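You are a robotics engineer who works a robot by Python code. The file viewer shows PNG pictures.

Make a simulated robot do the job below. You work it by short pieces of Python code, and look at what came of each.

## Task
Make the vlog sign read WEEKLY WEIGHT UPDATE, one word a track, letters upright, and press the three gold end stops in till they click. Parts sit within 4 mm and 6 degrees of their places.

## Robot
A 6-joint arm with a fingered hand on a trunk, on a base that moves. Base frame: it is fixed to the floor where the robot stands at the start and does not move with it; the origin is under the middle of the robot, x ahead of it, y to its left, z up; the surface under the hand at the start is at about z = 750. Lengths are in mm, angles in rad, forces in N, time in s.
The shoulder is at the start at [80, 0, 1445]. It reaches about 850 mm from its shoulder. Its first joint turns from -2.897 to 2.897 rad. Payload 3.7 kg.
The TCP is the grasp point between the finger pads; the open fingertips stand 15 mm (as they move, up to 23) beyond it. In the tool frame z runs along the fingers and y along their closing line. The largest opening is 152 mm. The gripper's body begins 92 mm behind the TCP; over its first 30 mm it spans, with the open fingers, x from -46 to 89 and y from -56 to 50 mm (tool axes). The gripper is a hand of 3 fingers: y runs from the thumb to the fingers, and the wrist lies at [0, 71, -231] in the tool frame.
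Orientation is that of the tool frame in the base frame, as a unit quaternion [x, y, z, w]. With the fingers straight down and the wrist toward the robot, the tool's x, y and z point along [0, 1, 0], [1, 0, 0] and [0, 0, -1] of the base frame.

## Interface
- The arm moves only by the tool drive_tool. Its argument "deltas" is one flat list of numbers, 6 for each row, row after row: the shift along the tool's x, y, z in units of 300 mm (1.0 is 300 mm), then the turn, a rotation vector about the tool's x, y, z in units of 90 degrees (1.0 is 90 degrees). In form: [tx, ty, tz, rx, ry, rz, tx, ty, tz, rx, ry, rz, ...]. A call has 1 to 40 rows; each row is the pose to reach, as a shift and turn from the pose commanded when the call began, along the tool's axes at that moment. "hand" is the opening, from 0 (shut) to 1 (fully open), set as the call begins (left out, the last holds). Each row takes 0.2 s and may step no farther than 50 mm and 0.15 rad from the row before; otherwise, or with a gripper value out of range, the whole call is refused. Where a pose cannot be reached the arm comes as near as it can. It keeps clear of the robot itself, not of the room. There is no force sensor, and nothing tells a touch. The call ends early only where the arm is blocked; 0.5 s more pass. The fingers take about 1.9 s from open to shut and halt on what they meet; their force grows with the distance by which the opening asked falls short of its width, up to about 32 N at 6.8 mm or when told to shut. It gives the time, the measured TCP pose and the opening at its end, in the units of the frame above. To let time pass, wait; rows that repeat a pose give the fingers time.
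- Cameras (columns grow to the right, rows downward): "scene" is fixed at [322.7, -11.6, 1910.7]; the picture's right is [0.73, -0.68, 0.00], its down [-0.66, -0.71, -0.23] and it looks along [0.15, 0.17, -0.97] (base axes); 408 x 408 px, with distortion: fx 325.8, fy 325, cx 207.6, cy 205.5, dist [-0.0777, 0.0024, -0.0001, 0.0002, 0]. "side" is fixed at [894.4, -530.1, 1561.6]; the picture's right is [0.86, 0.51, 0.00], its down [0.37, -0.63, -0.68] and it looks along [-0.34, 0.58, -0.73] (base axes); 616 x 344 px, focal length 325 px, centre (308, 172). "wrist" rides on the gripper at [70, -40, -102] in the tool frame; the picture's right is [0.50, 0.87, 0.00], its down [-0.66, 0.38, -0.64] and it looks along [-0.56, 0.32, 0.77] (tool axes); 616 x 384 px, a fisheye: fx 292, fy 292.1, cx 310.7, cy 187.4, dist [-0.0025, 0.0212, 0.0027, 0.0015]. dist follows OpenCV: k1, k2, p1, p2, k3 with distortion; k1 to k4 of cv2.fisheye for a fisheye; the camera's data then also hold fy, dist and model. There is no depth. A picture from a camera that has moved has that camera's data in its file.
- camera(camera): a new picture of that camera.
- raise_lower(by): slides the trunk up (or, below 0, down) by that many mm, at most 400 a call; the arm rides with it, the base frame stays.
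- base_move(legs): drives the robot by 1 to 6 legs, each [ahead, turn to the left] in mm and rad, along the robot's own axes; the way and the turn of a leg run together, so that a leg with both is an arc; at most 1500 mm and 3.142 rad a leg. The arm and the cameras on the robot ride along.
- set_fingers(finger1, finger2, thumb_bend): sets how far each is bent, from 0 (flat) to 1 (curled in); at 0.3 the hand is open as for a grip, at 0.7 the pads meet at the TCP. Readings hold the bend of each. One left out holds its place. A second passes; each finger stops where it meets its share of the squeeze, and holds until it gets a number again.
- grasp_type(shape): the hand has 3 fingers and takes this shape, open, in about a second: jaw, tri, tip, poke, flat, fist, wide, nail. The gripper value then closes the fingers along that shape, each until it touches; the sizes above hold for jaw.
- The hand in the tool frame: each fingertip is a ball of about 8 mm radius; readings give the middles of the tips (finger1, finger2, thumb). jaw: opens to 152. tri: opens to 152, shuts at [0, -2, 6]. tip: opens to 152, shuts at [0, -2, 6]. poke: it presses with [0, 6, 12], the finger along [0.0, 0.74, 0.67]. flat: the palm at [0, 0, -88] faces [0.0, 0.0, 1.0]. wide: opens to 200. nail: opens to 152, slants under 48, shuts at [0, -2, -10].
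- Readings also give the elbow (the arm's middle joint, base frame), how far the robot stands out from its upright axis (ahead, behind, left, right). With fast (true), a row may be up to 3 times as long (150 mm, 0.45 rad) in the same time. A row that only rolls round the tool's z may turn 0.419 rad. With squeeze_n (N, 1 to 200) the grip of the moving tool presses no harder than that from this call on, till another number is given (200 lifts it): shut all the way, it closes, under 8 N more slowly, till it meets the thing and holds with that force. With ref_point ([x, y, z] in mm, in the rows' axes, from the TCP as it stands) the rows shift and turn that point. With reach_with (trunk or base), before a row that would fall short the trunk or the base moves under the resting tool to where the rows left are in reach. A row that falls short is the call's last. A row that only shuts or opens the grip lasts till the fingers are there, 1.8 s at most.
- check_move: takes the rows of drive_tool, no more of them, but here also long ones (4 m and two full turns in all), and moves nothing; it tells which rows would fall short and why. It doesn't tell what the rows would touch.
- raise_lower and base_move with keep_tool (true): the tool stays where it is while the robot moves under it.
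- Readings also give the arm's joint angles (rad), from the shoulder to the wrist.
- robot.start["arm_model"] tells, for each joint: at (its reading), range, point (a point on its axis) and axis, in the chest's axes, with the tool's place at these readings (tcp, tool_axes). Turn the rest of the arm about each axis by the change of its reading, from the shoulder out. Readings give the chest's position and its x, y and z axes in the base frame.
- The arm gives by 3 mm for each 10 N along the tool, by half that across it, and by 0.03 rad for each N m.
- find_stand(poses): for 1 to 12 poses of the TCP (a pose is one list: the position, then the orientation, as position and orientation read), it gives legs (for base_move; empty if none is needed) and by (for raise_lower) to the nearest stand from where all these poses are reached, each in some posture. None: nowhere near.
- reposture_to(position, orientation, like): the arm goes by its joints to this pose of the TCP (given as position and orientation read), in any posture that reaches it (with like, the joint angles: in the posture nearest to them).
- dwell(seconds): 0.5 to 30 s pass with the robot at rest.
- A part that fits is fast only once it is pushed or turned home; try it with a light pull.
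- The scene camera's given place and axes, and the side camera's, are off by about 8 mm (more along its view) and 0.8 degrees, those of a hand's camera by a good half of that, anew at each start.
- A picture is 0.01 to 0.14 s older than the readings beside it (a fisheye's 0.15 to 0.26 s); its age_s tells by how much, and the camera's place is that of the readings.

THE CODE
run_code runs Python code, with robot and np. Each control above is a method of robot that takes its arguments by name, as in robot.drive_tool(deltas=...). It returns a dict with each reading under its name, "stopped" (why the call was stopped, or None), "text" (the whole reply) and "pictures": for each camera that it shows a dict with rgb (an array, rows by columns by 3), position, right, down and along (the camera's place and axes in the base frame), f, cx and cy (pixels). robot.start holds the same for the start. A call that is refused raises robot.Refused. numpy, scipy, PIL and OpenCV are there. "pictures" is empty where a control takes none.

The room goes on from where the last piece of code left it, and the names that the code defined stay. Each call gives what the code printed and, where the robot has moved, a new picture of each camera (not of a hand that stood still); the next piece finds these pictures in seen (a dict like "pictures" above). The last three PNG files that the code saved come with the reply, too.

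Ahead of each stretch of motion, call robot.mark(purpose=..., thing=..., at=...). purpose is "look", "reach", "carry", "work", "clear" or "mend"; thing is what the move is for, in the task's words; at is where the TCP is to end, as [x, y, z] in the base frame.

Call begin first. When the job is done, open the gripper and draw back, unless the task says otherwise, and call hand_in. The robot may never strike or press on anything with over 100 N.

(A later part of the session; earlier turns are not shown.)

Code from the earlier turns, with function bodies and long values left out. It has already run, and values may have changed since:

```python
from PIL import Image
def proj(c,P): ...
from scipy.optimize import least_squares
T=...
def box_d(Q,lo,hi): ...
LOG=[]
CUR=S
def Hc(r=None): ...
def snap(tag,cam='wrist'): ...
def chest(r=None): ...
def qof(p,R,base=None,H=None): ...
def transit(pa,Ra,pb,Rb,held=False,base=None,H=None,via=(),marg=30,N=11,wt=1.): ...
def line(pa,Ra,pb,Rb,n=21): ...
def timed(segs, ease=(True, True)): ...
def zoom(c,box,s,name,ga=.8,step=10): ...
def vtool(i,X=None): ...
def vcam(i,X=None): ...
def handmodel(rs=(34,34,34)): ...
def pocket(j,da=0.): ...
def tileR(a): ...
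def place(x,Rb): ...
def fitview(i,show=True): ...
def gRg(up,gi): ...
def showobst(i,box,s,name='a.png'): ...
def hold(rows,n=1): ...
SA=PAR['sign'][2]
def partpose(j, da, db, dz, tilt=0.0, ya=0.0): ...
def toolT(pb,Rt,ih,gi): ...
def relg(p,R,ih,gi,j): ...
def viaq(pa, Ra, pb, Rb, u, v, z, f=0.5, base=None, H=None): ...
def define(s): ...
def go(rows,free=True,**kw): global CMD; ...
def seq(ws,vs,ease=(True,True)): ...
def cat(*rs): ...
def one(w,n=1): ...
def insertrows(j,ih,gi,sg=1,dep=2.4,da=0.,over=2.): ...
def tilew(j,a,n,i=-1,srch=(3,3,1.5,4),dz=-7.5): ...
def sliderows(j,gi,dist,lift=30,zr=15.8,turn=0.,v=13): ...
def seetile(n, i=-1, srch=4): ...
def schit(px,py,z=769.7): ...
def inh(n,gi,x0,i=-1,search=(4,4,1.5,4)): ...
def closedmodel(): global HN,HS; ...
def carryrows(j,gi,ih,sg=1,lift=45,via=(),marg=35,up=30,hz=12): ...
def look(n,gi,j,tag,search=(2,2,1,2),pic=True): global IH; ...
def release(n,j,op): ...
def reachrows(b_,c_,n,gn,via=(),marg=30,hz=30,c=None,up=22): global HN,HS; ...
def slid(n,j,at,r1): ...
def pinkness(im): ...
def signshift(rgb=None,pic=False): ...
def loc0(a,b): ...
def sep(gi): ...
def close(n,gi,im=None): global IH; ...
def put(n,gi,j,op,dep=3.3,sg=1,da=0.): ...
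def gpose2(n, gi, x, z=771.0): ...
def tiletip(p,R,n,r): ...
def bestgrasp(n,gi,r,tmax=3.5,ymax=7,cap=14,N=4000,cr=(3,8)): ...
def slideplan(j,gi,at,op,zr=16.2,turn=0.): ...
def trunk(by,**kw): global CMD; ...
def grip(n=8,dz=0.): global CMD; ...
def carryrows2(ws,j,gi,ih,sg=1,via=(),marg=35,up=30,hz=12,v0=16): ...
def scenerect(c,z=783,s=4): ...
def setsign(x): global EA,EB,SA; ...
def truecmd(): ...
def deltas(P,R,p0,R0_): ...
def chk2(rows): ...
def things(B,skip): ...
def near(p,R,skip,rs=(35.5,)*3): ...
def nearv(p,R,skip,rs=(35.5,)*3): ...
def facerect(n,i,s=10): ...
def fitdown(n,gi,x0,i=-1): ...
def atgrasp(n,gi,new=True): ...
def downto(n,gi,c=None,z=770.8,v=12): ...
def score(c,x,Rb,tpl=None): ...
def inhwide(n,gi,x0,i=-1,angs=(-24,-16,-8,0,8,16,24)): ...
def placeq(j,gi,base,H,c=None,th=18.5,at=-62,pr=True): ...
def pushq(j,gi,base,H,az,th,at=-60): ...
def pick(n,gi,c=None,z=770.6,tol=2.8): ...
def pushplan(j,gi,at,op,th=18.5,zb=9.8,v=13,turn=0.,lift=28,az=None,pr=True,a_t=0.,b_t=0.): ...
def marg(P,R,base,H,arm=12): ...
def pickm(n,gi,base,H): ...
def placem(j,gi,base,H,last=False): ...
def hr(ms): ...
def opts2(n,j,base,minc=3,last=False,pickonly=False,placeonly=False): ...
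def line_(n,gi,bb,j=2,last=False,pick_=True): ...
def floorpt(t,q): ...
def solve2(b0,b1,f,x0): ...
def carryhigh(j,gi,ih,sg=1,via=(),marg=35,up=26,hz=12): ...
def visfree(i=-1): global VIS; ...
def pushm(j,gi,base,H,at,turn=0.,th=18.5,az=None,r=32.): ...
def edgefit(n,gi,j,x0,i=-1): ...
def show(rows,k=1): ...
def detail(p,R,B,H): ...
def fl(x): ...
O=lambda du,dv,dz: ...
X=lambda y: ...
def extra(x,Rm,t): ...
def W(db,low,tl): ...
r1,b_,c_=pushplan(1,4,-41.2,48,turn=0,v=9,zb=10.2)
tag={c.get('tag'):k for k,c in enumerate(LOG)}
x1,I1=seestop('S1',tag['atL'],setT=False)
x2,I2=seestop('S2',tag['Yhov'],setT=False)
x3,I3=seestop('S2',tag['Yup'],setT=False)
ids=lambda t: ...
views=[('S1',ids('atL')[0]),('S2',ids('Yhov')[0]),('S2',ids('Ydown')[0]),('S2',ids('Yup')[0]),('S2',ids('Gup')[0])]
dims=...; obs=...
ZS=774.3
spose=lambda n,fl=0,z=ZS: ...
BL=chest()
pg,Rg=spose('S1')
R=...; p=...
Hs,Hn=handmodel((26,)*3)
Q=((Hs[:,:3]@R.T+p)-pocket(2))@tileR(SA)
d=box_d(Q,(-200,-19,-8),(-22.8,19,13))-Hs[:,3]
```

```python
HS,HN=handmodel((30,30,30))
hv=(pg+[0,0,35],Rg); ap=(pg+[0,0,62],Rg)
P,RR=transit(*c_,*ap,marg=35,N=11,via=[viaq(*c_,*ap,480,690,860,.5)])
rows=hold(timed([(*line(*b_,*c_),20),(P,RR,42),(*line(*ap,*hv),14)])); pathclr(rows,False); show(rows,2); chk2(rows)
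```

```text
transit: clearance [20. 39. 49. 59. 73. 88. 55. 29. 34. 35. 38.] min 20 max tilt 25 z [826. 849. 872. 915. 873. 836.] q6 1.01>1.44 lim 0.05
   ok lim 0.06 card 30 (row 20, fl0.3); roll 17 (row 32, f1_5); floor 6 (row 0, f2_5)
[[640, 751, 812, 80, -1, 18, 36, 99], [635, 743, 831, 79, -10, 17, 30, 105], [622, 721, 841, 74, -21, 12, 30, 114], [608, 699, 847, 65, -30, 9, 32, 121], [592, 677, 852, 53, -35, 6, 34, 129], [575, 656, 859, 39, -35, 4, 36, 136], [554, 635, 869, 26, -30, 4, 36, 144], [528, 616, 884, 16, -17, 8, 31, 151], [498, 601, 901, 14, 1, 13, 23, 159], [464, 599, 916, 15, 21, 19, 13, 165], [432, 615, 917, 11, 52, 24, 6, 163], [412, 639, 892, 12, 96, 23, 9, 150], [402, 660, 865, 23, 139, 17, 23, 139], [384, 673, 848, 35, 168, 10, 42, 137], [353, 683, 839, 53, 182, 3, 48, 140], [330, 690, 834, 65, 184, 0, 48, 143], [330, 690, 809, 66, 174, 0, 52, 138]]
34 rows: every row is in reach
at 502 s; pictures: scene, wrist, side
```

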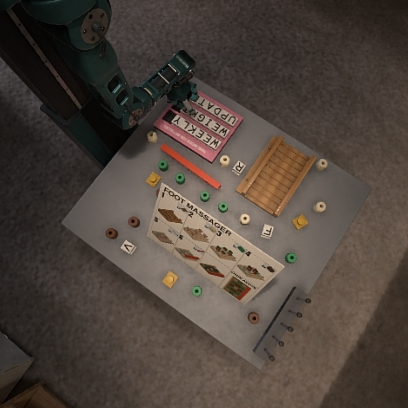

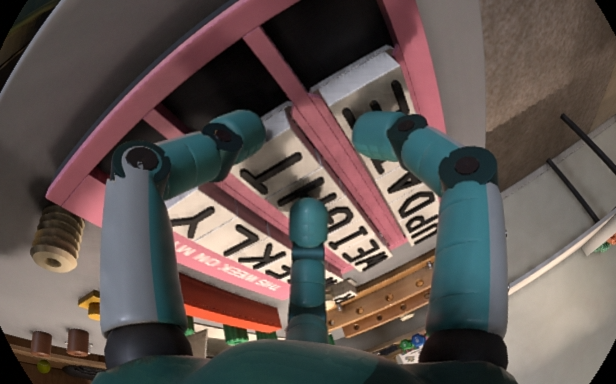

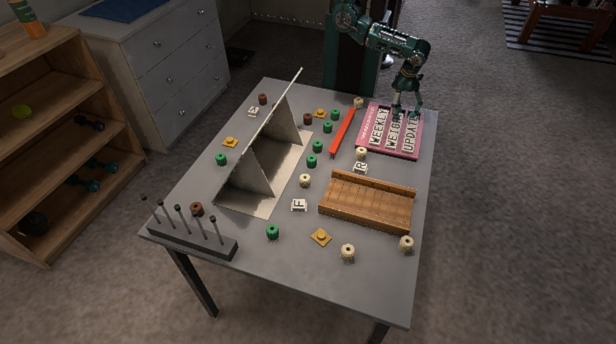

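```python
HS,HN=handmodel((32.5,)*3); pathclr(rows,False)
robot.mark(purpose='reach',thing='gold end stop',at=[float(x) for x in pg])
r=go(rows)
snap('S1hov'); x,I=seestop('S1'); Image.fromarray(showstop(I)).save('b.png'); showobst(len(LOG)-1,[120,20,500,340],3)
```

```text
ok lim 0.06 card 30 (row 20, fl0.3); roll 16 (row 32, f1_5); floor 5 (row 0, f2_5)
t 509.5 stop None p [416.8 389.4 811.1] yaw 100.91 tilt 0.26 grip 48.3 H 1465.9 q [ 1.503 -0.642  0.     1.834  0.744 -1.236  1.368]
  off the aim [-0.2  0.9  1.8] now off command [-0.2  0.7  1.4] [ 0.06  0.19 -0.07]
S1 at [416.546 390.106 750.185] up 10.7 moved [-0.454  1.606] (81, 32) 0.21
at 509 s; pictures: scene, wrist, side, b.png, a.png
```

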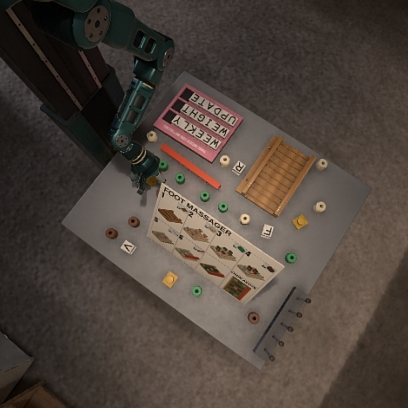

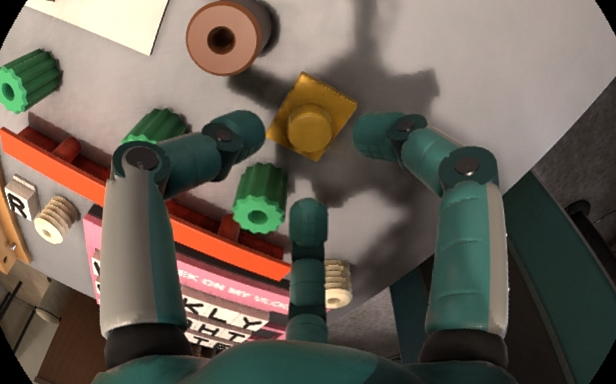

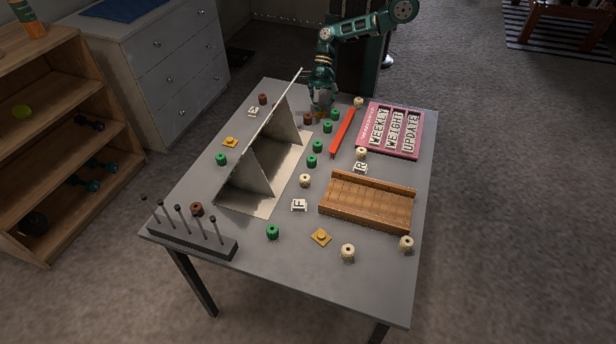

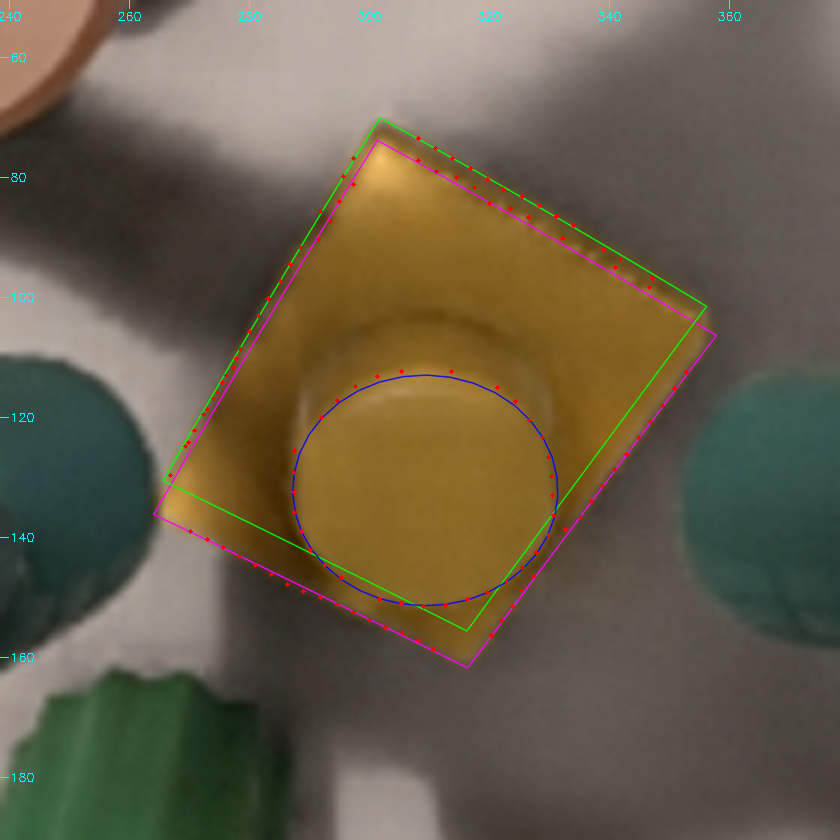

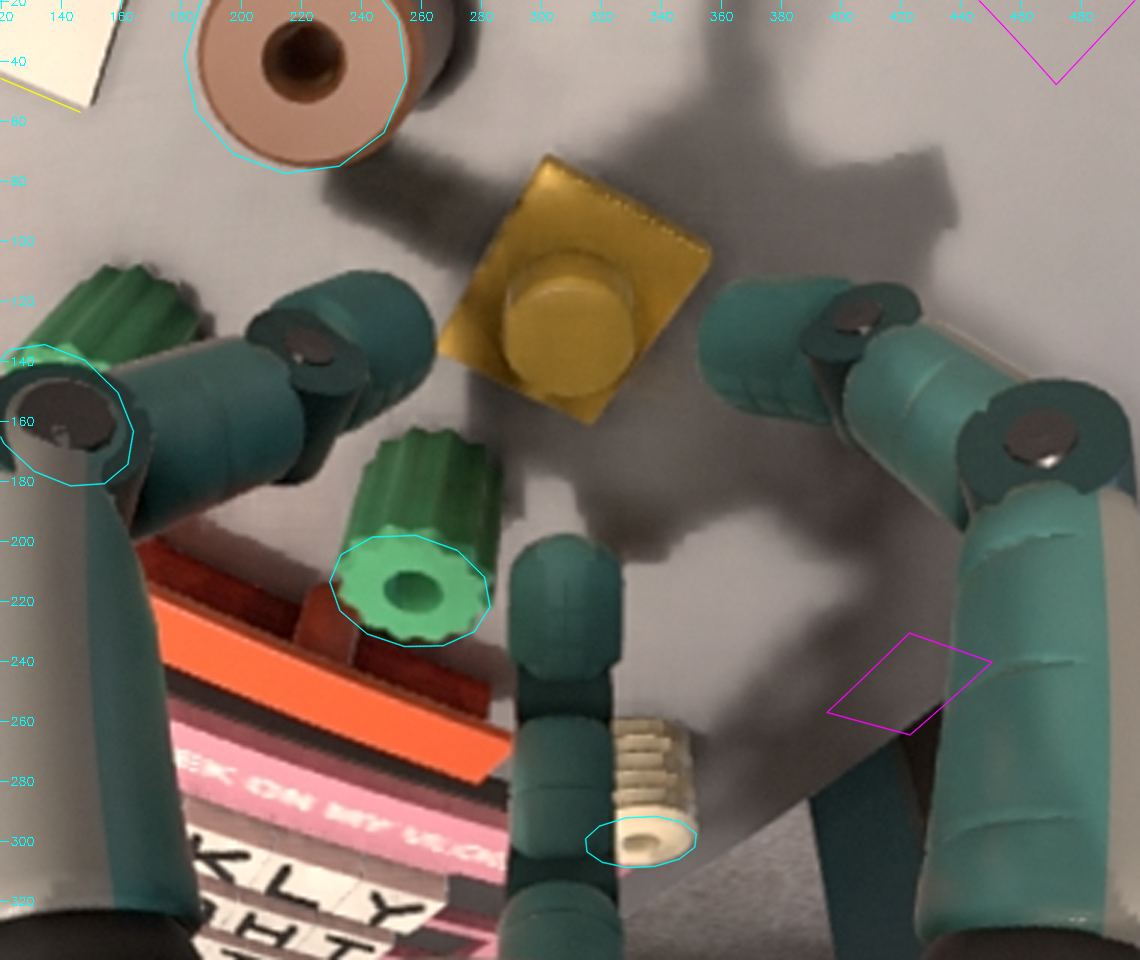

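```python
define('''
def stopdown(n,fl=0,op=37,v=12):
    pg,Rg=spose(n,fl); t=vis(pg,Rg); t=((t[0]+pg)/2,t[1]); kw=dict(hand=op/152,squeeze_n=200) if op else {}
    r=go(hold(timed([(*curve(*CMD,*t),v)])),**kw); return stopat(n,fl)
def stopat(n,fl=0):
    snap(n+'down'); i=len(LOG)-1; pv,Rv=vtool(i); tt=T[n]; x0=np.r_[Rv.T@(np.r_[tt[:2],PAR['zt'][0]]-pv),Rot.from_matrix(Rv.T@tileR(np.radians(tt[2]+fl))@Rg_(3).T).as_rotvec()]
    x,I=stopfit(handcam(i),x0,Rg_(3),[2,2,1.5,.01,.01,.04],search=(2.5,2.5,1.5,3)); print('in hand frame',x[:3],np.degrees(x[3:]).round(1),'expected',x0[:3],I['cnt'],I['rms'],CUR['fingertips']); Image.fromarray(showstop(I)).save('b.png'); return x,I
''')
x,I=stopdown('S1')
```

```text
t 510.9 stop None p [415.2 390.4 775.3] yaw 100.90 tilt 0.26 grip 38.5 H 1465.9 q [ 1.555 -0.581  0.     1.656  0.771 -1.189  1.248]
  off the aim [-1.7  0.8  1.4] now off command [-1.6  0.7  1.1] [-0.12 -0.07  0.07]
in hand frame [-0.765 -1.425 23.3  ] [-0.5 -0.7  0.2] expected [-1.404 -0.091 24.064] (56, 35) 0.24 [[23.0, 13.1, 5.9], [-23.6, 13.6, 6.3], [-0.4, -27.4, 6.0]]
at 511 s; pictures: scene, wrist, side, b.png
```

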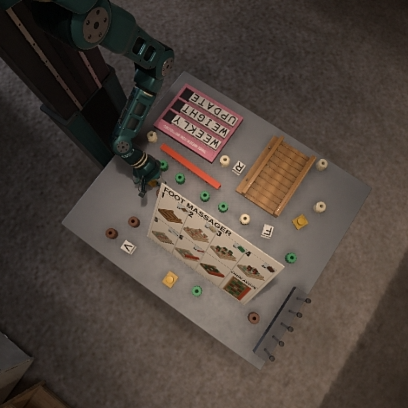

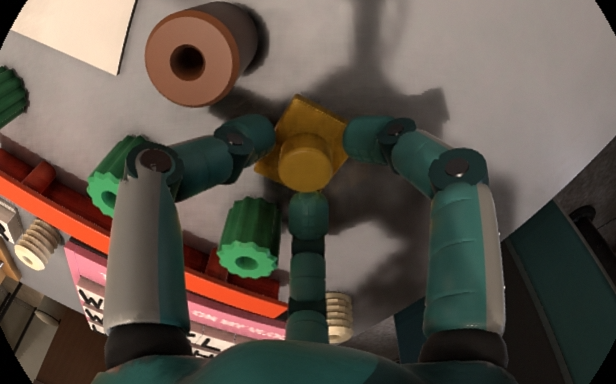

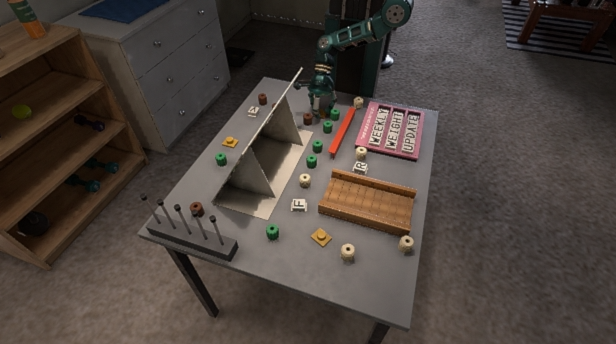

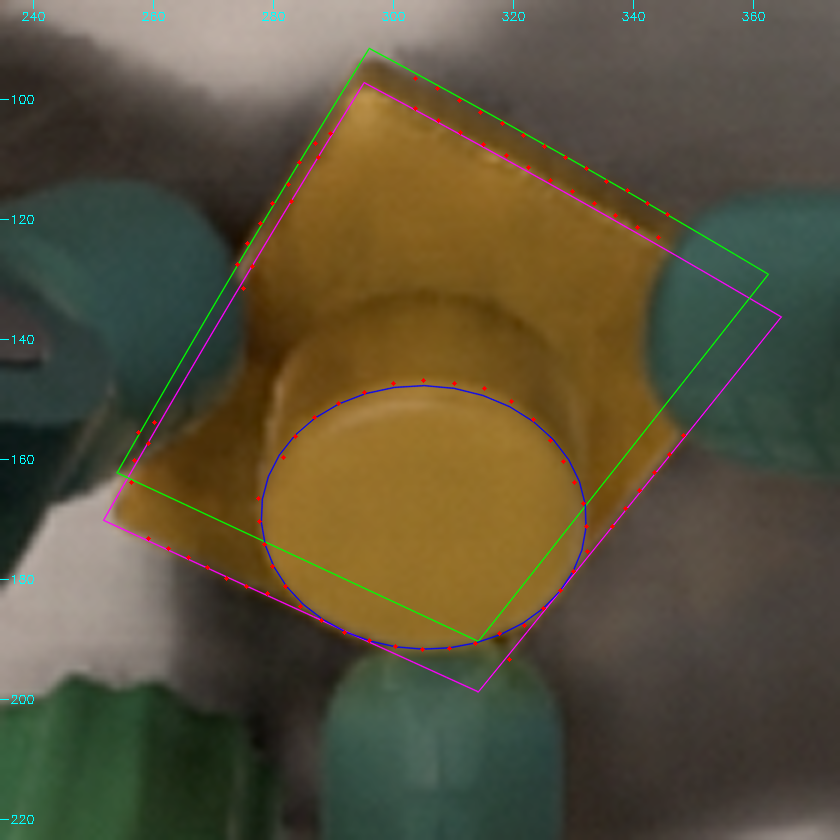

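```python
define('''
def inhs(x0,i=-1,search=(2,2,1,3),sig=(1.5,1.5,1.5,.04,.04,.06)):
    # the knob's axis is known from the fingertips
    t=np.array(CUR['fingertips']); A=np.c_[2*t[:,:2],np.ones(3)]; s=np.linalg.solve(A,(t[:,:2]**2).sum(1)); rr=np.sqrt(s[2]+s[0]**2+s[1]**2)
    x,I=stopfit(handcam(i),x0,Rg_(3),sig,search=search); Rm,tt=place(x,Rg_(3)); k=tt+Rm@[0,0,17.]
    print('held:',x[:3],np.degrees(x[3:]).round(1),I['cnt'],I['rms'],'| knob at tips',k[:2].round(1),'by tips',s[:2].round(1),'r %.1f'%rr); return x,I
def stopclose(n,x,N=12):
    global IH
    r=grip(N)
    for _ in range(3):
        t=np.array(CUR['fingertips'])
        if np.hypot(t[:,0],t[:,1]).mean()<20.8: break
        r=upd(robot.dwell(seconds=.5),False); print('  waiting',r['fingertips'])
    snap(n+'grip'); IH,I=inhs(x); Image.fromarray(showstop(I)).save('b.png'); DONE.add(n)
''')
stopclose('S1',x)
```

```text
t 512.0 stop None p [415.4 390.9 775.6] yaw 100.90 tilt 0.16 grip 21.3 H 1465.9 q [ 1.555 -0.583  0.     1.658  0.77  -1.189  1.25 ]
  off the aim [-1.4  1.2  1.4] now off command [-1.4  1.2  1.4] [-0.01 -0.06  0.07]
tips [[15.3, 9.2, 7.2], [-17.1, 10.3, 5.8], [0.3, -20.8, 5.9]] [0.65, 0.64, 0.64]
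held: [-0.342 -0.525 24.199] [-0.7 -1.4 -0.7] (43, 29) 0.31 | knob at tips [ 0.1 -0.7] by tips [-1.3 -1.3] r 19.6
at 512 s; pictures: scene, wrist, side, b.png
```

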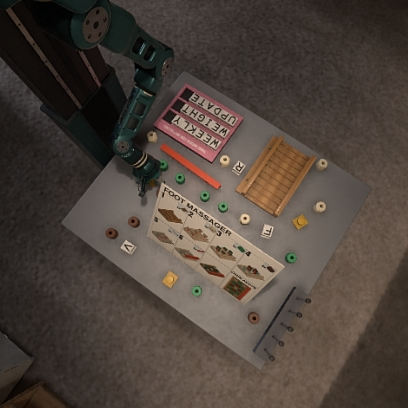

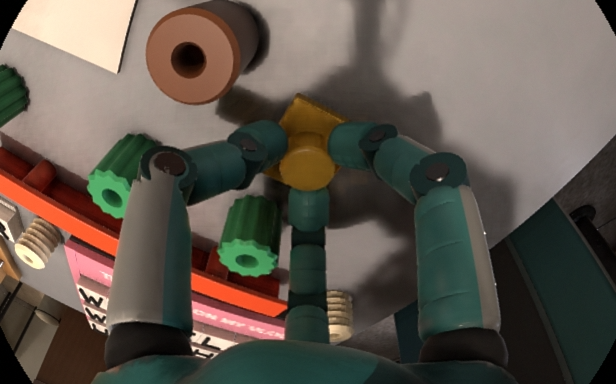

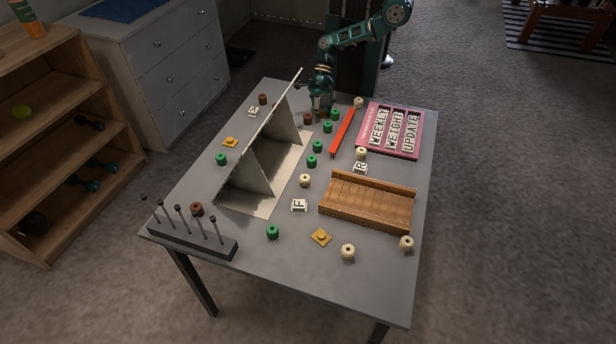

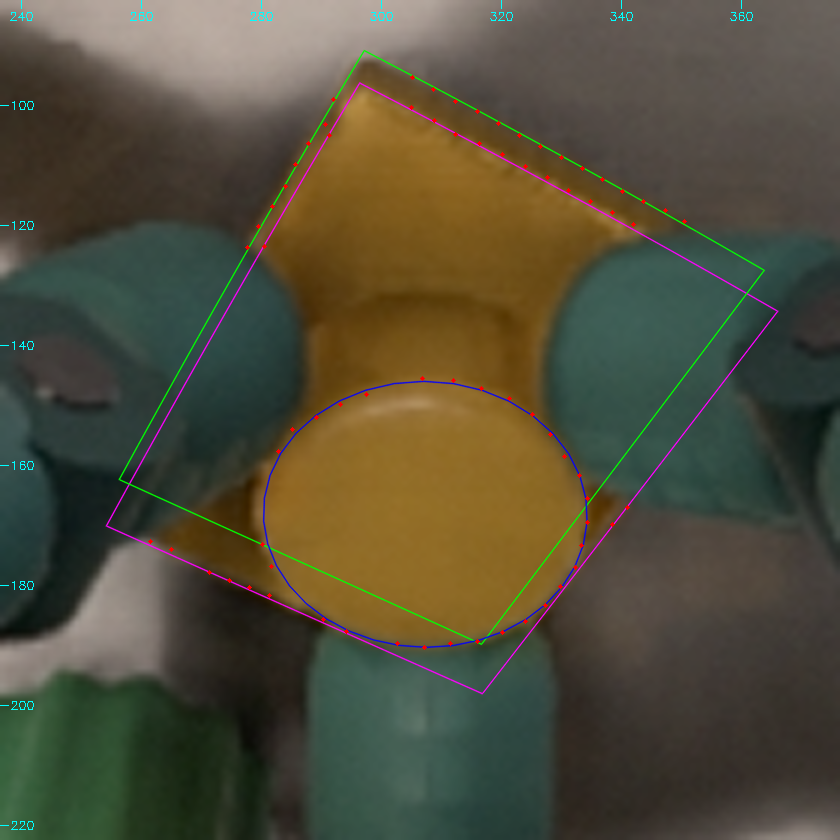

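```python
IH=np.r_[-.7,-1.,23.8,np.radians([-.5,-.8,-.3])]
define('''
def stopcarry(j,ih,lift=58,via=(),marg=35,sg=1,hz=8,up=34,N=11,start=None):
    closedmodel(); p,R=CMD; a=(p+[0,0,lift],R); h=toolT(*partpose(j,-.5,1.5*sg,hz,6*sg),ih,3); b=(h[0]+[0,0,up],h[1])
    P,RR=transit(*a,*b,held=True,via=[viaq(*a,*b,*v) for v in via],marg=marg,N=N)
    return hold(timed(([(*line(p,R,*a),20)] if lift else [])+[(P,RR,42),(*line(*b,*h),14)]))
''')
for sg in (1,-1): print(sg,[round(float(marg(*toolT(*partpose(0,0,0,dz,6*sg),IH,3),chest(),Hc())[0]),2) for dz in (0,42)])
rows=stopcarry(0,IH,lift=62,via=[(470,690,870,.5)],sg=-1); pathclr(rows); show(rows,2); chk2(rows)
```

```text
1 [0.41, 0.28]
-1 [0.53, 0.41]
transit: clearance [33. 34. 37. 38. 35. 55. 67. 53. 44. 39. 32.] min 30 max tilt 25 z [836. 868. 920. 878. 849. 838.] q6 1.42>1.16 lim 0.05
   ok lim 0.05 card 31 (row 12, fl0.3); roll 15 (row 0, f1_-5); floor -14 (row 0, held)
[[330, 691, 789, 71, 165, 0, 55, 131], [330, 691, 829, 70, 182, 0, 49, 140], [355, 684, 844, 57, 187, 3, 47, 140], [386, 674, 857, 33, 174, 10, 41, 139], [406, 658, 872, 18, 142, 18, 23, 143], [417, 639, 895, 13, 99, 24, 8, 150], [433, 615, 918, 12, 52, 25, 5, 164], [464, 603, 913, 15, 21, 20, 13, 166], [496, 611, 890, 15, 1, 14, 23, 159], [524, 633, 870, 14, -17, 9, 31, 151], [542, 665, 856, 14, -35, 6, 35, 142], [553, 701, 849, 16, -55, 4, 37, 133], [560, 738, 845, 26, -73, 5, 38, 125], [565, 773, 840, 43, -84, 6, 40, 119], [566, 787, 829, 52, -84, 7, 44, 114], [566, 787, 804, 55, -76, 7, 51, 108]]
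32 rows: every row is in reach
at 512 s; pictures: scene, wrist, side
```

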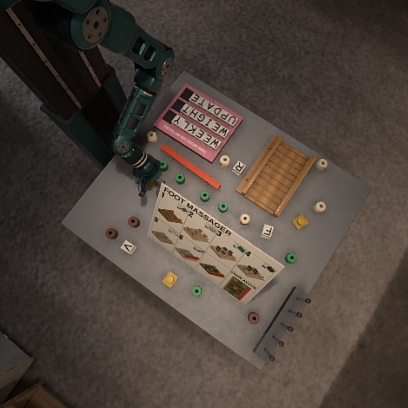

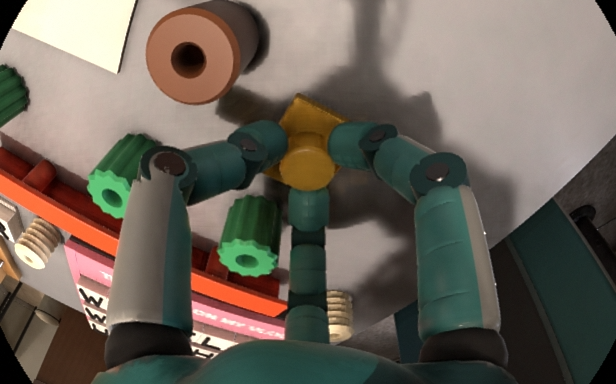

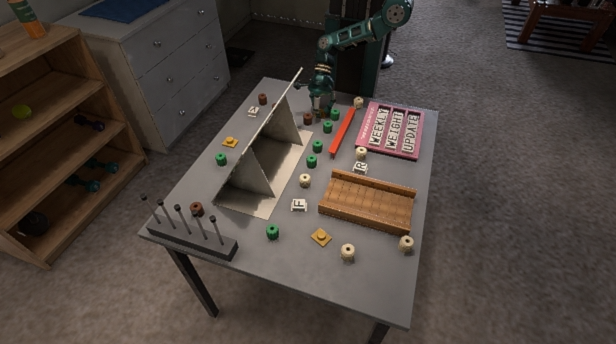

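```python
define('''
def stopcarry(j,ih,lift=58,via=(),marg=35,sg=-1,hz=14,up=28,N=11):
    closedmodel(); p,R=CMD; a=(p+[0,0,lift],R); h=toolT(*partpose(j,.8,1.5*sg,hz,6*sg),ih,3); b=(h[0]+[0,0,up],h[1])
    P,RR=transit(*a,*b,held=True,via=[viaq(*a,*b,*v) for v in via],marg=marg,N=N)
    return hold(timed(([(*line(p,R,*a),20)] if lift else [])+[(P,RR,42),(*line(*b,*h),14)]))
def slook(n,j,tag,search=(1.5,1.5,1,2),keep=False):
    global IH
    snap(n+tag); i=len(LOG)-1; pv,Rv=fitview(i); x,I=inhs(IH,i,search); d=relg(pv,Rv,x,3,j); setvis(pv,Rv)
    if not keep: IH=x
    Image.fromarray(showstop(I,5,85)).save('b.png'); return d
''')
rows=stopcarry(0,IH,lift=62,via=[(470,690,870,.5)]); pathclr(rows); assert chk2(rows)
robot.mark(purpose='carry',thing='gold end stop',at=[float(x) for x in pocket(0)+[0,0,16]])
r=go(rows); print(r['fingertips']); d=slook('S1',0,'hov')
```

```text
transit: clearance [33. 34. 37. 38. 35. 54. 65. 51. 43. 39. 32.] min 30 max tilt 25 z [836. 867. 920. 875. 848. 838.] q6 1.42>1.16 lim 0.05
   ok lim 0.05 card 30 (row 12, fl0.3); roll 15 (row 0, f1_-5); floor -15 (row 0, held)
32 rows: every row is in reach
t 518.9 stop None p [629.  530.3 808.8] yaw 281.76 tilt 6.88 grip 19.7 H 1465.9 q [-1.264 -0.347  0.     1.684  0.703 -1.511  1.1  ]
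  off the aim [-1.2  0.4 -0.9] now off command [-1.   0.3 -0.7] [ 0.05 -0.04  0.19]
[[14.9, 9.6, 6.0], [-15.9, 9.7, 6.0], [-0.3, -18.9, 5.7]]
view 160 199 pts rms 0.35 corr [ 1.022  0.367 -0.189  0.002 -0.003  0.001] sd [0.088 0.081 0.14 ]
held: [-0.007  0.071 23.215] [-1.4  0.3 -1.4] (40, 22) 0.16 | knob at tips [-0.1 -0.3] by tips [-0.5 -0.5] r 18.4
part vs pocket: along -0.11 across -2.43 above rim 13.62 | rot about along -7.4 across 0.8 yaw 1.3 | TCP above rim 36.7
at 519 s; pictures: scene, wrist, side, b.png
```

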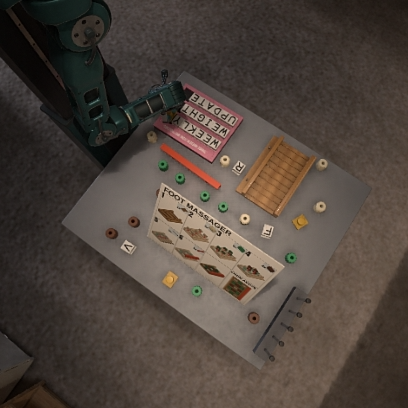

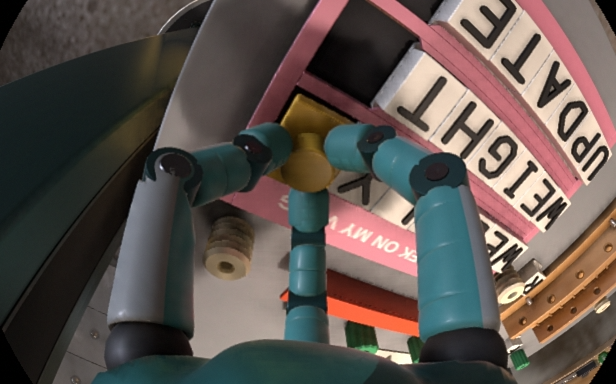

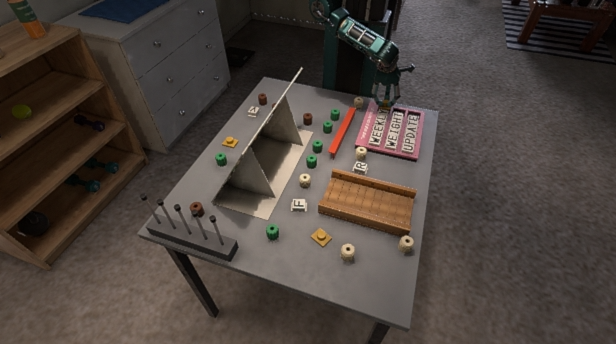

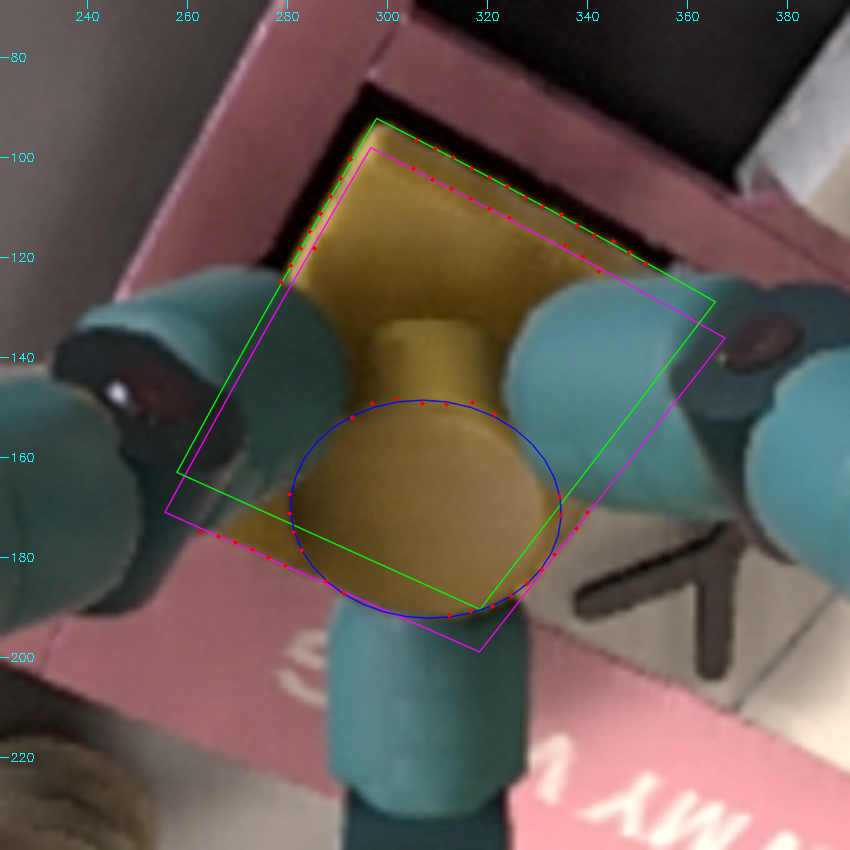

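```python
define('''
def stoprows(j,ih,sg=-1,dep=4.2,da=-.6,over=1.8):
    W=lambda db,dz,t:vis(*toolT(*partpose(j,da,db*sg,dz,t*sg),ih,3))
    return cat(seq([CMD,W(1.5,4,6.5)],[6]),one(W(1.5,1.5,6.5)),one(W(1.5,-.2,6.5)),one(W(-.2,-.3,6.5)),one(W(-over,-.4,6)),one(W(-over+.2,-1.6,3.5)),one(W(-over+.6,-3,1.2)),one(W(-.5,-dep,0),2))
''')
rows=stoprows(0,IH); r=go(rows,free=False); print(r['fingertips']); d=slook('S1',0,'in')
```

```text
t 521.4 stop None p [629.8 529.3 792.9] yaw 279.98 tilt 0.99 grip 20.0 H 1465.9 q [-1.297 -0.257  0.     1.559  0.686 -1.536  1.21 ]
  off the aim [-0.3  0.1  1. ] now off command [-0.3  0.1  1. ] [-0.38 -0.18 -0.2 ]
[[14.9, 9.2, 5.3], [-15.9, 9.7, 6.0], [-0.3, -18.9, 5.7]]
view 161 175 pts rms 0.38 corr [ 0.501 -0.176  0.159  0.004 -0.001  0.   ] sd [0.068 0.067 0.159]
held: [ 1.876  0.166 22.274] [-3.   3.3 -2.2] (29, 20) 0.12 | knob at tips [ 0.9 -0.7] by tips [-0.7 -0.5] r 18.4
part vs pocket: along -0.70 across -1.23 above rim -1.51 | rot about along -2.9 across 2.0 yaw 0.4 | TCP above rim 20.8
at 521 s; pictures: scene, wrist, side, b.png
```

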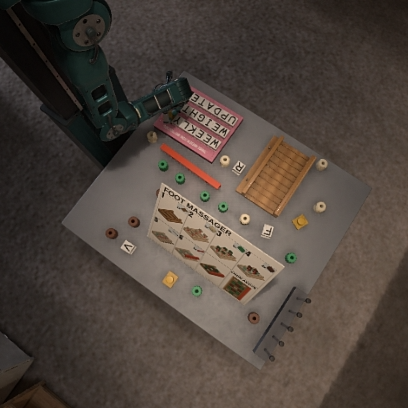

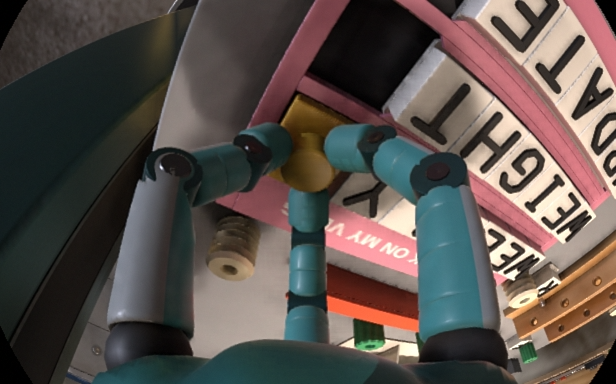

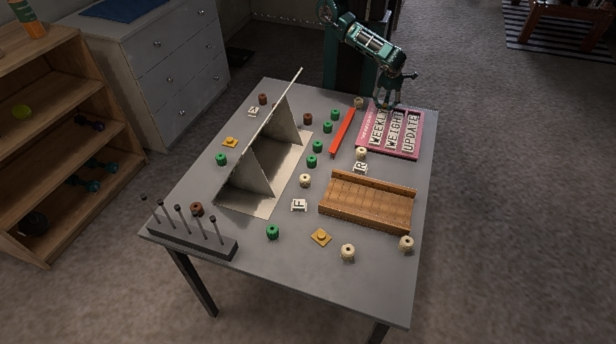

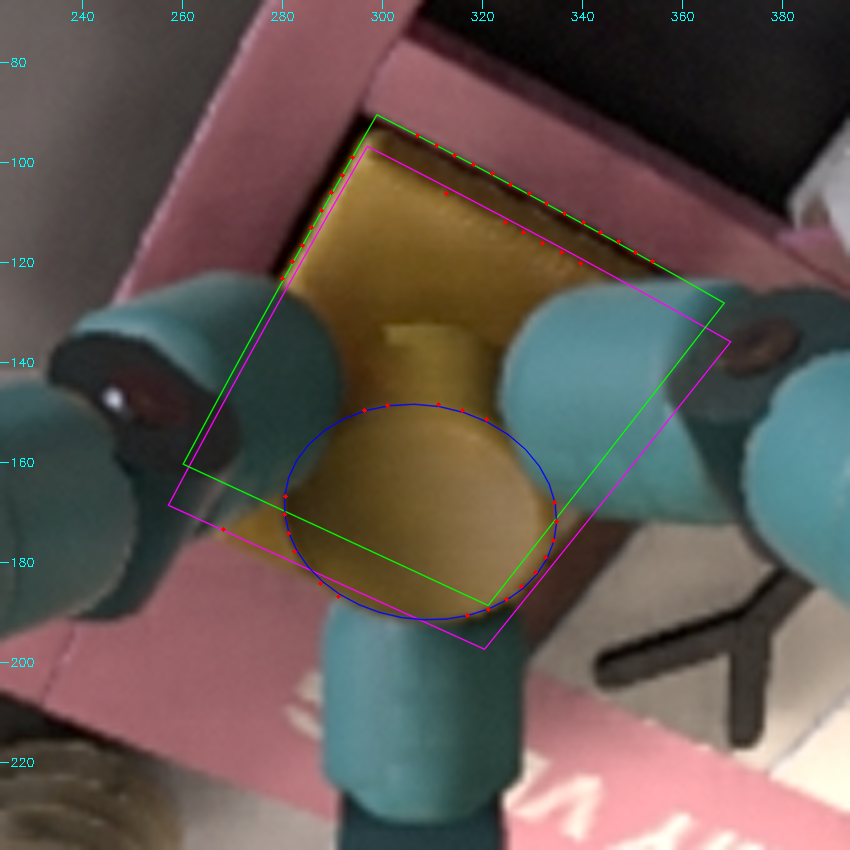

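```python
IH=np.r_[0,0,23.25,np.radians([-1.2,0.1,-1.3])]; IH0=IH.copy(); relg(*vtool(len(LOG)-1),IH,3,0)
robot.mark(purpose='work',thing='gold end stop',at=[float(x) for x in pocket(0)+[0,0,15]])
define('''
def press(d,n=None,**kw):
    n=n or max(1,int(np.ceil(abs(d)/2.5))); p,R=CMD
    return go((np.array([p-[0,0,d*(k+1)/n] for k in range(n)]+[p-[0,0,d]]),np.array([R]*(n+1))),free=False,**kw)
def sstate(n,j,tag):
    snap(n+tag); i=len(LOG)-1; pv,Rv=fitview(i); c=handcam(i); print(CUR['fingertips'])
    x,I=stopfit(c,IH,Rg_(3),[.5,.5,2,.015,.015,.02],search=(0,0,1.5,0),mask=lambda P:P[:,2]>3); print('held',x[:3],np.degrees(x[3:]).round(1),I['cnt'],I['rms']); relg(pv,Rv,x,3,j)
    Image.fromarray(showstop(I,5,85)).save('b.png'); return x
''')
r=press(6,hand=0,squeeze_n=25); x=sstate('S1',0,'p1')
```

```text
part vs pocket: along -0.45 across 0.65 above rim -2.47 | rot about along 0.2 across 0.1 yaw -0.5 | TCP above rim 20.8
t 522.7 stop None p [631.4 531.4 788.6] yaw 279.98 tilt 1.23 grip 21.7 H 1465.1 q [-1.295 -0.248  0.     1.529  0.689 -1.52   1.194]
  off the aim [1.3 2.2 2.7] now off command [1.3 2.2 2.7] [-0.02 -0.27 -0.21]
view 162 172 pts rms 0.37 corr [ 0.014 -0.852 -0.774 -0.001 -0.001  0.   ] sd [0.061 0.063 0.138]
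[[12.9, 8.1, 5.5], [-16.2, 9.4, 4.6], [-0.2, -17.1, 5.7]]
held [ 1.053 -0.722 21.342] [-1.3 -1.  -1.9] (25, 12) 0.17
part vs pocket: along 1.05 across -1.51 above rim -5.99 | rot about along 1.4 across 0.1 yaw 0.1 | TCP above rim 15.3
at 523 s; pictures: scene, wrist, side, b.png
```

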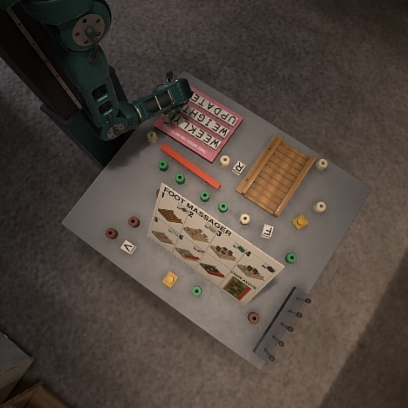

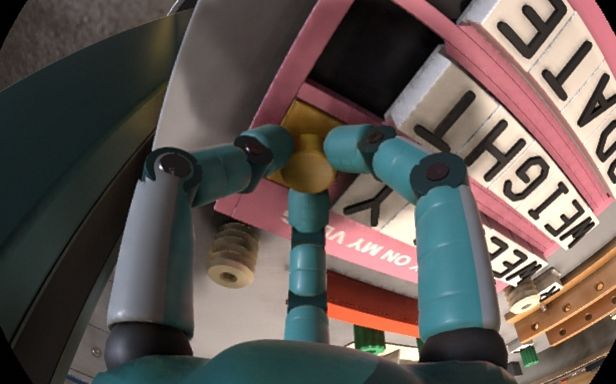

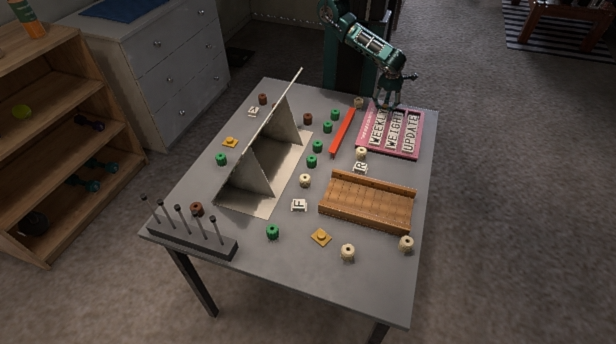

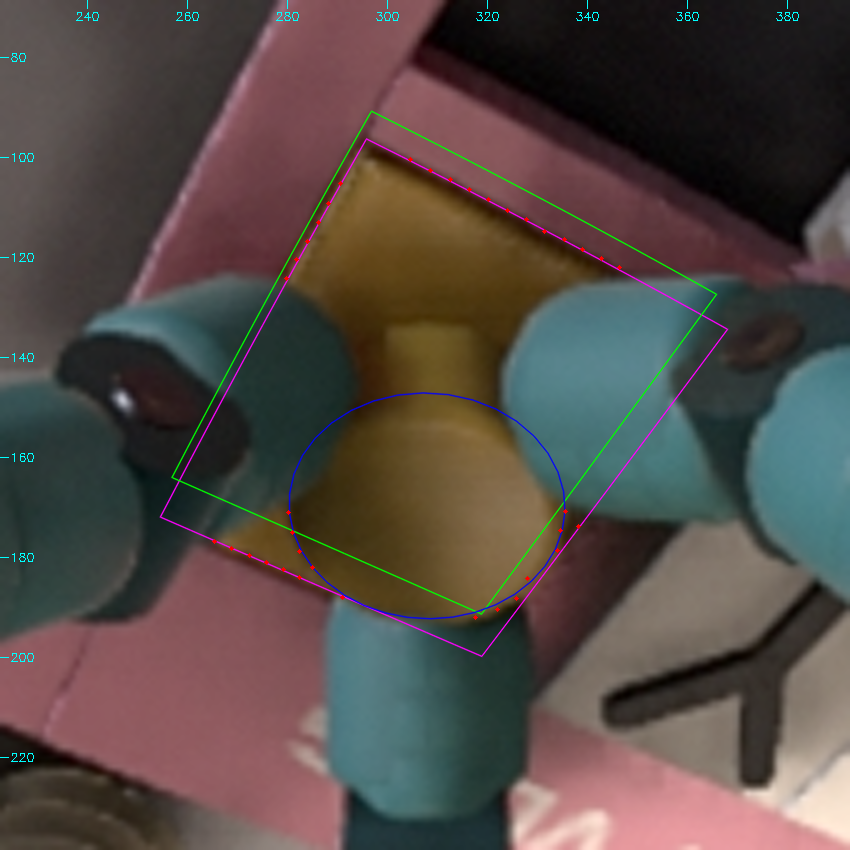

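```python
r=press(8); print(r['text'][:600]); snap('S1p2'); pv,Rv=fitview(-1); print('TCP vs pocket',(pv-pocket(0))@tileR(SA),CUR['fingertips'])
a=zoom(LOG[-2],[235,65,385,215],5,None); b=zoom(LOG[-1],[235,65,385,215],5,None); Image.fromarray(np.hstack([a,b])).save('b.png'); x=signshift()
```

```text
t 523.8 stop None p [631.2 530.6 788.2] yaw 280.09 tilt 1.34 grip 22.1 H 1464.9 q [-1.295 -0.244  0.     1.52   0.691 -1.517  1.19 ]
  off the aim [ 1.1  1.4 10.3] now off command [ 1.1  1.4 10.3] [ 0.09 -0.26 -0.09]
time: 523.8
position: [631.2, 530.6, 788.2]
orientation: [0.996, 0.088, -0.004, -0.011]
grip_width: 22.1
shape: jaw
bend: [0.66, 0.65, 0.64]
fingertips: [[12.9, 8.1, 5.5], [-16.2, 9.4, 4.6], [-0.1, -17.3, 5.0]]
joint angles: [-1.295, -0.244, 0.0, 1.52, 0.691, -1.517, 1.19]
elbow: [408.2, 478.0, 1124.1]
joints allow a turn about the tool's z of: [1.222, -4.538]
trunk travel left (down, up): [-826.0, 14.0]
robot x, y, heading: [441.5, 549.6, -1.384]
stands out: [268.0, 268.0, 304.0, 304.0]
chest position: [438.0, 551.5, 1464.9]
chest axes: [[0.1917, -0.9815, 0.0007], [0.9815, 0.1917, 0.0012], [-
view 163 169 pts rms 0.35 corr [ 0.132 -0.513 -0.721 -0.    -0.003 -0.001] sd [0.06  0.063 0.138]
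TCP vs pocket [-0.135 -0.52  14.938] [[12.9, 8.1, 5.5], [-16.2, 9.4, 4.6], [-0.1, -17.3, 5.0]]
sign shift since start: along -5.4 across 2.4 turn 0.56 deg
at 524 s; pictures: scene, wrist, side, b.png
```

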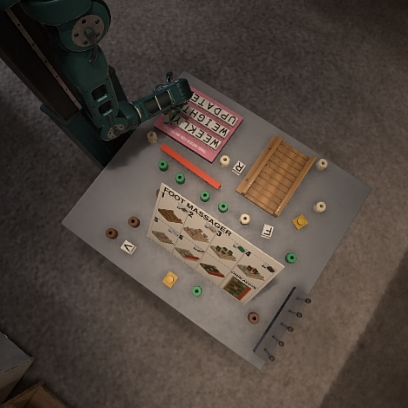

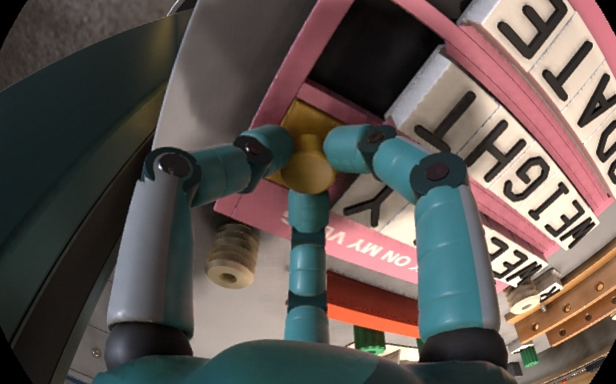

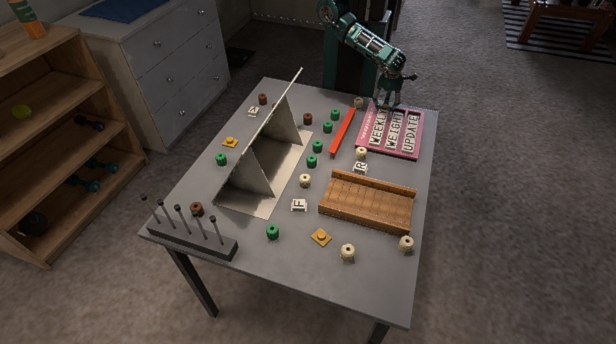

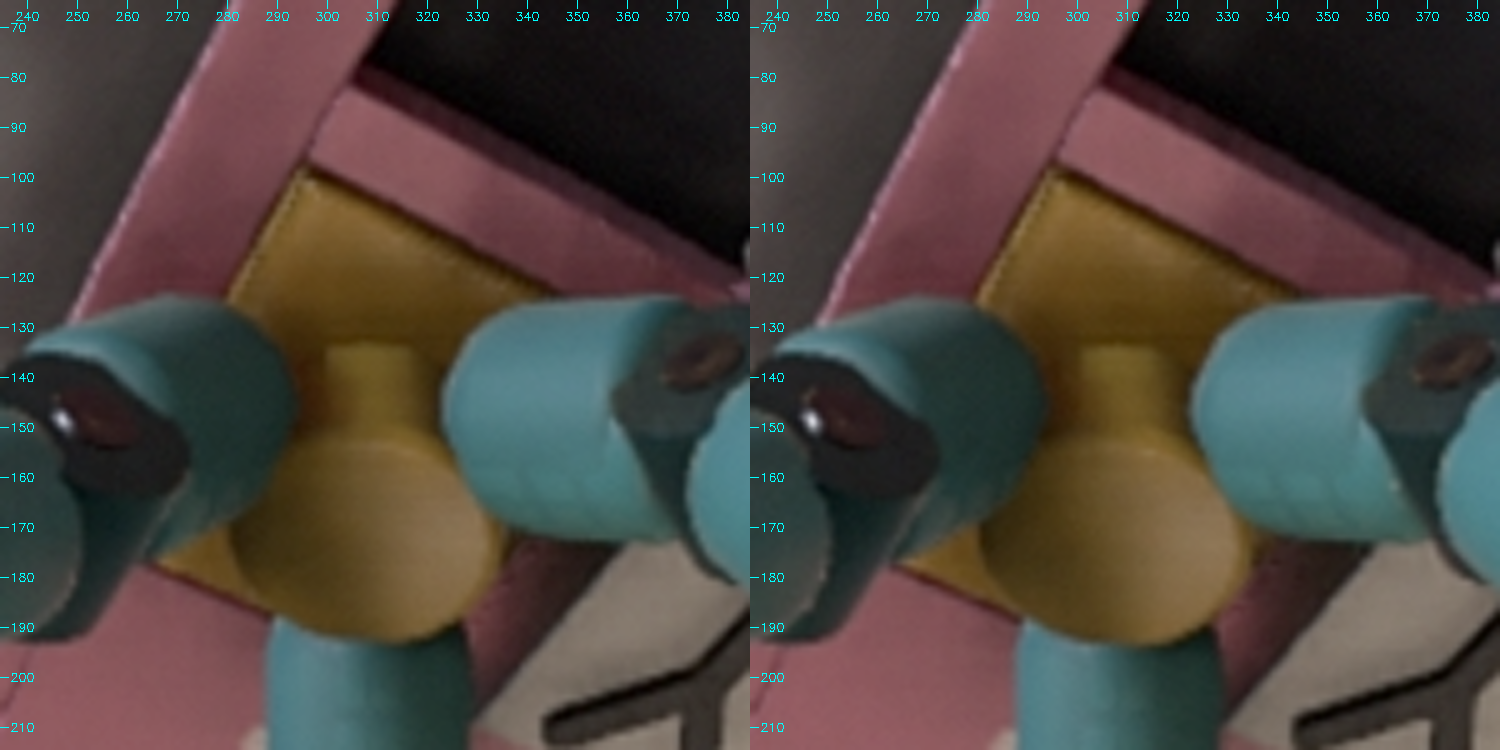

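```python
r=press(-13.8,n=4); snap('S1pull'); pv,Rv=fitview(-1); print('TCP vs pocket',(pv-pocket(0))@tileR(SA),CUR['fingertips'])
a=zoom(LOG[-2],[235,65,385,215],5,None); b=zoom(LOG[-1],[235,65,385,215],5,None); Image.fromarray(np.hstack([a,b])).save('b.png')
```

```text
t 524.9 stop None p [628.6 529.9 790. ] yaw 279.98 tilt 1.47 grip 21.7 H 1464.8 q [-1.29  -0.251  0.     1.541  0.686 -1.534  1.199]
  off the aim [-1.5  0.7 -1.7] now off command [-1.5  0.7 -1.7] [-0.06  0.19 -0.2 ]
view 164 170 pts rms 0.34 corr [ 2.925  1.039 -1.949 -0.002 -0.005 -0.006] sd [0.065 0.062 0.148]
TCP vs pocket [-0.041 -0.7   15.739] [[12.9, 8.1, 5.5], [-16.2, 9.4, 4.6], [-0.1, -17.3, 5.0]]
at 525 s; pictures: scene, wrist, side, b.png
```

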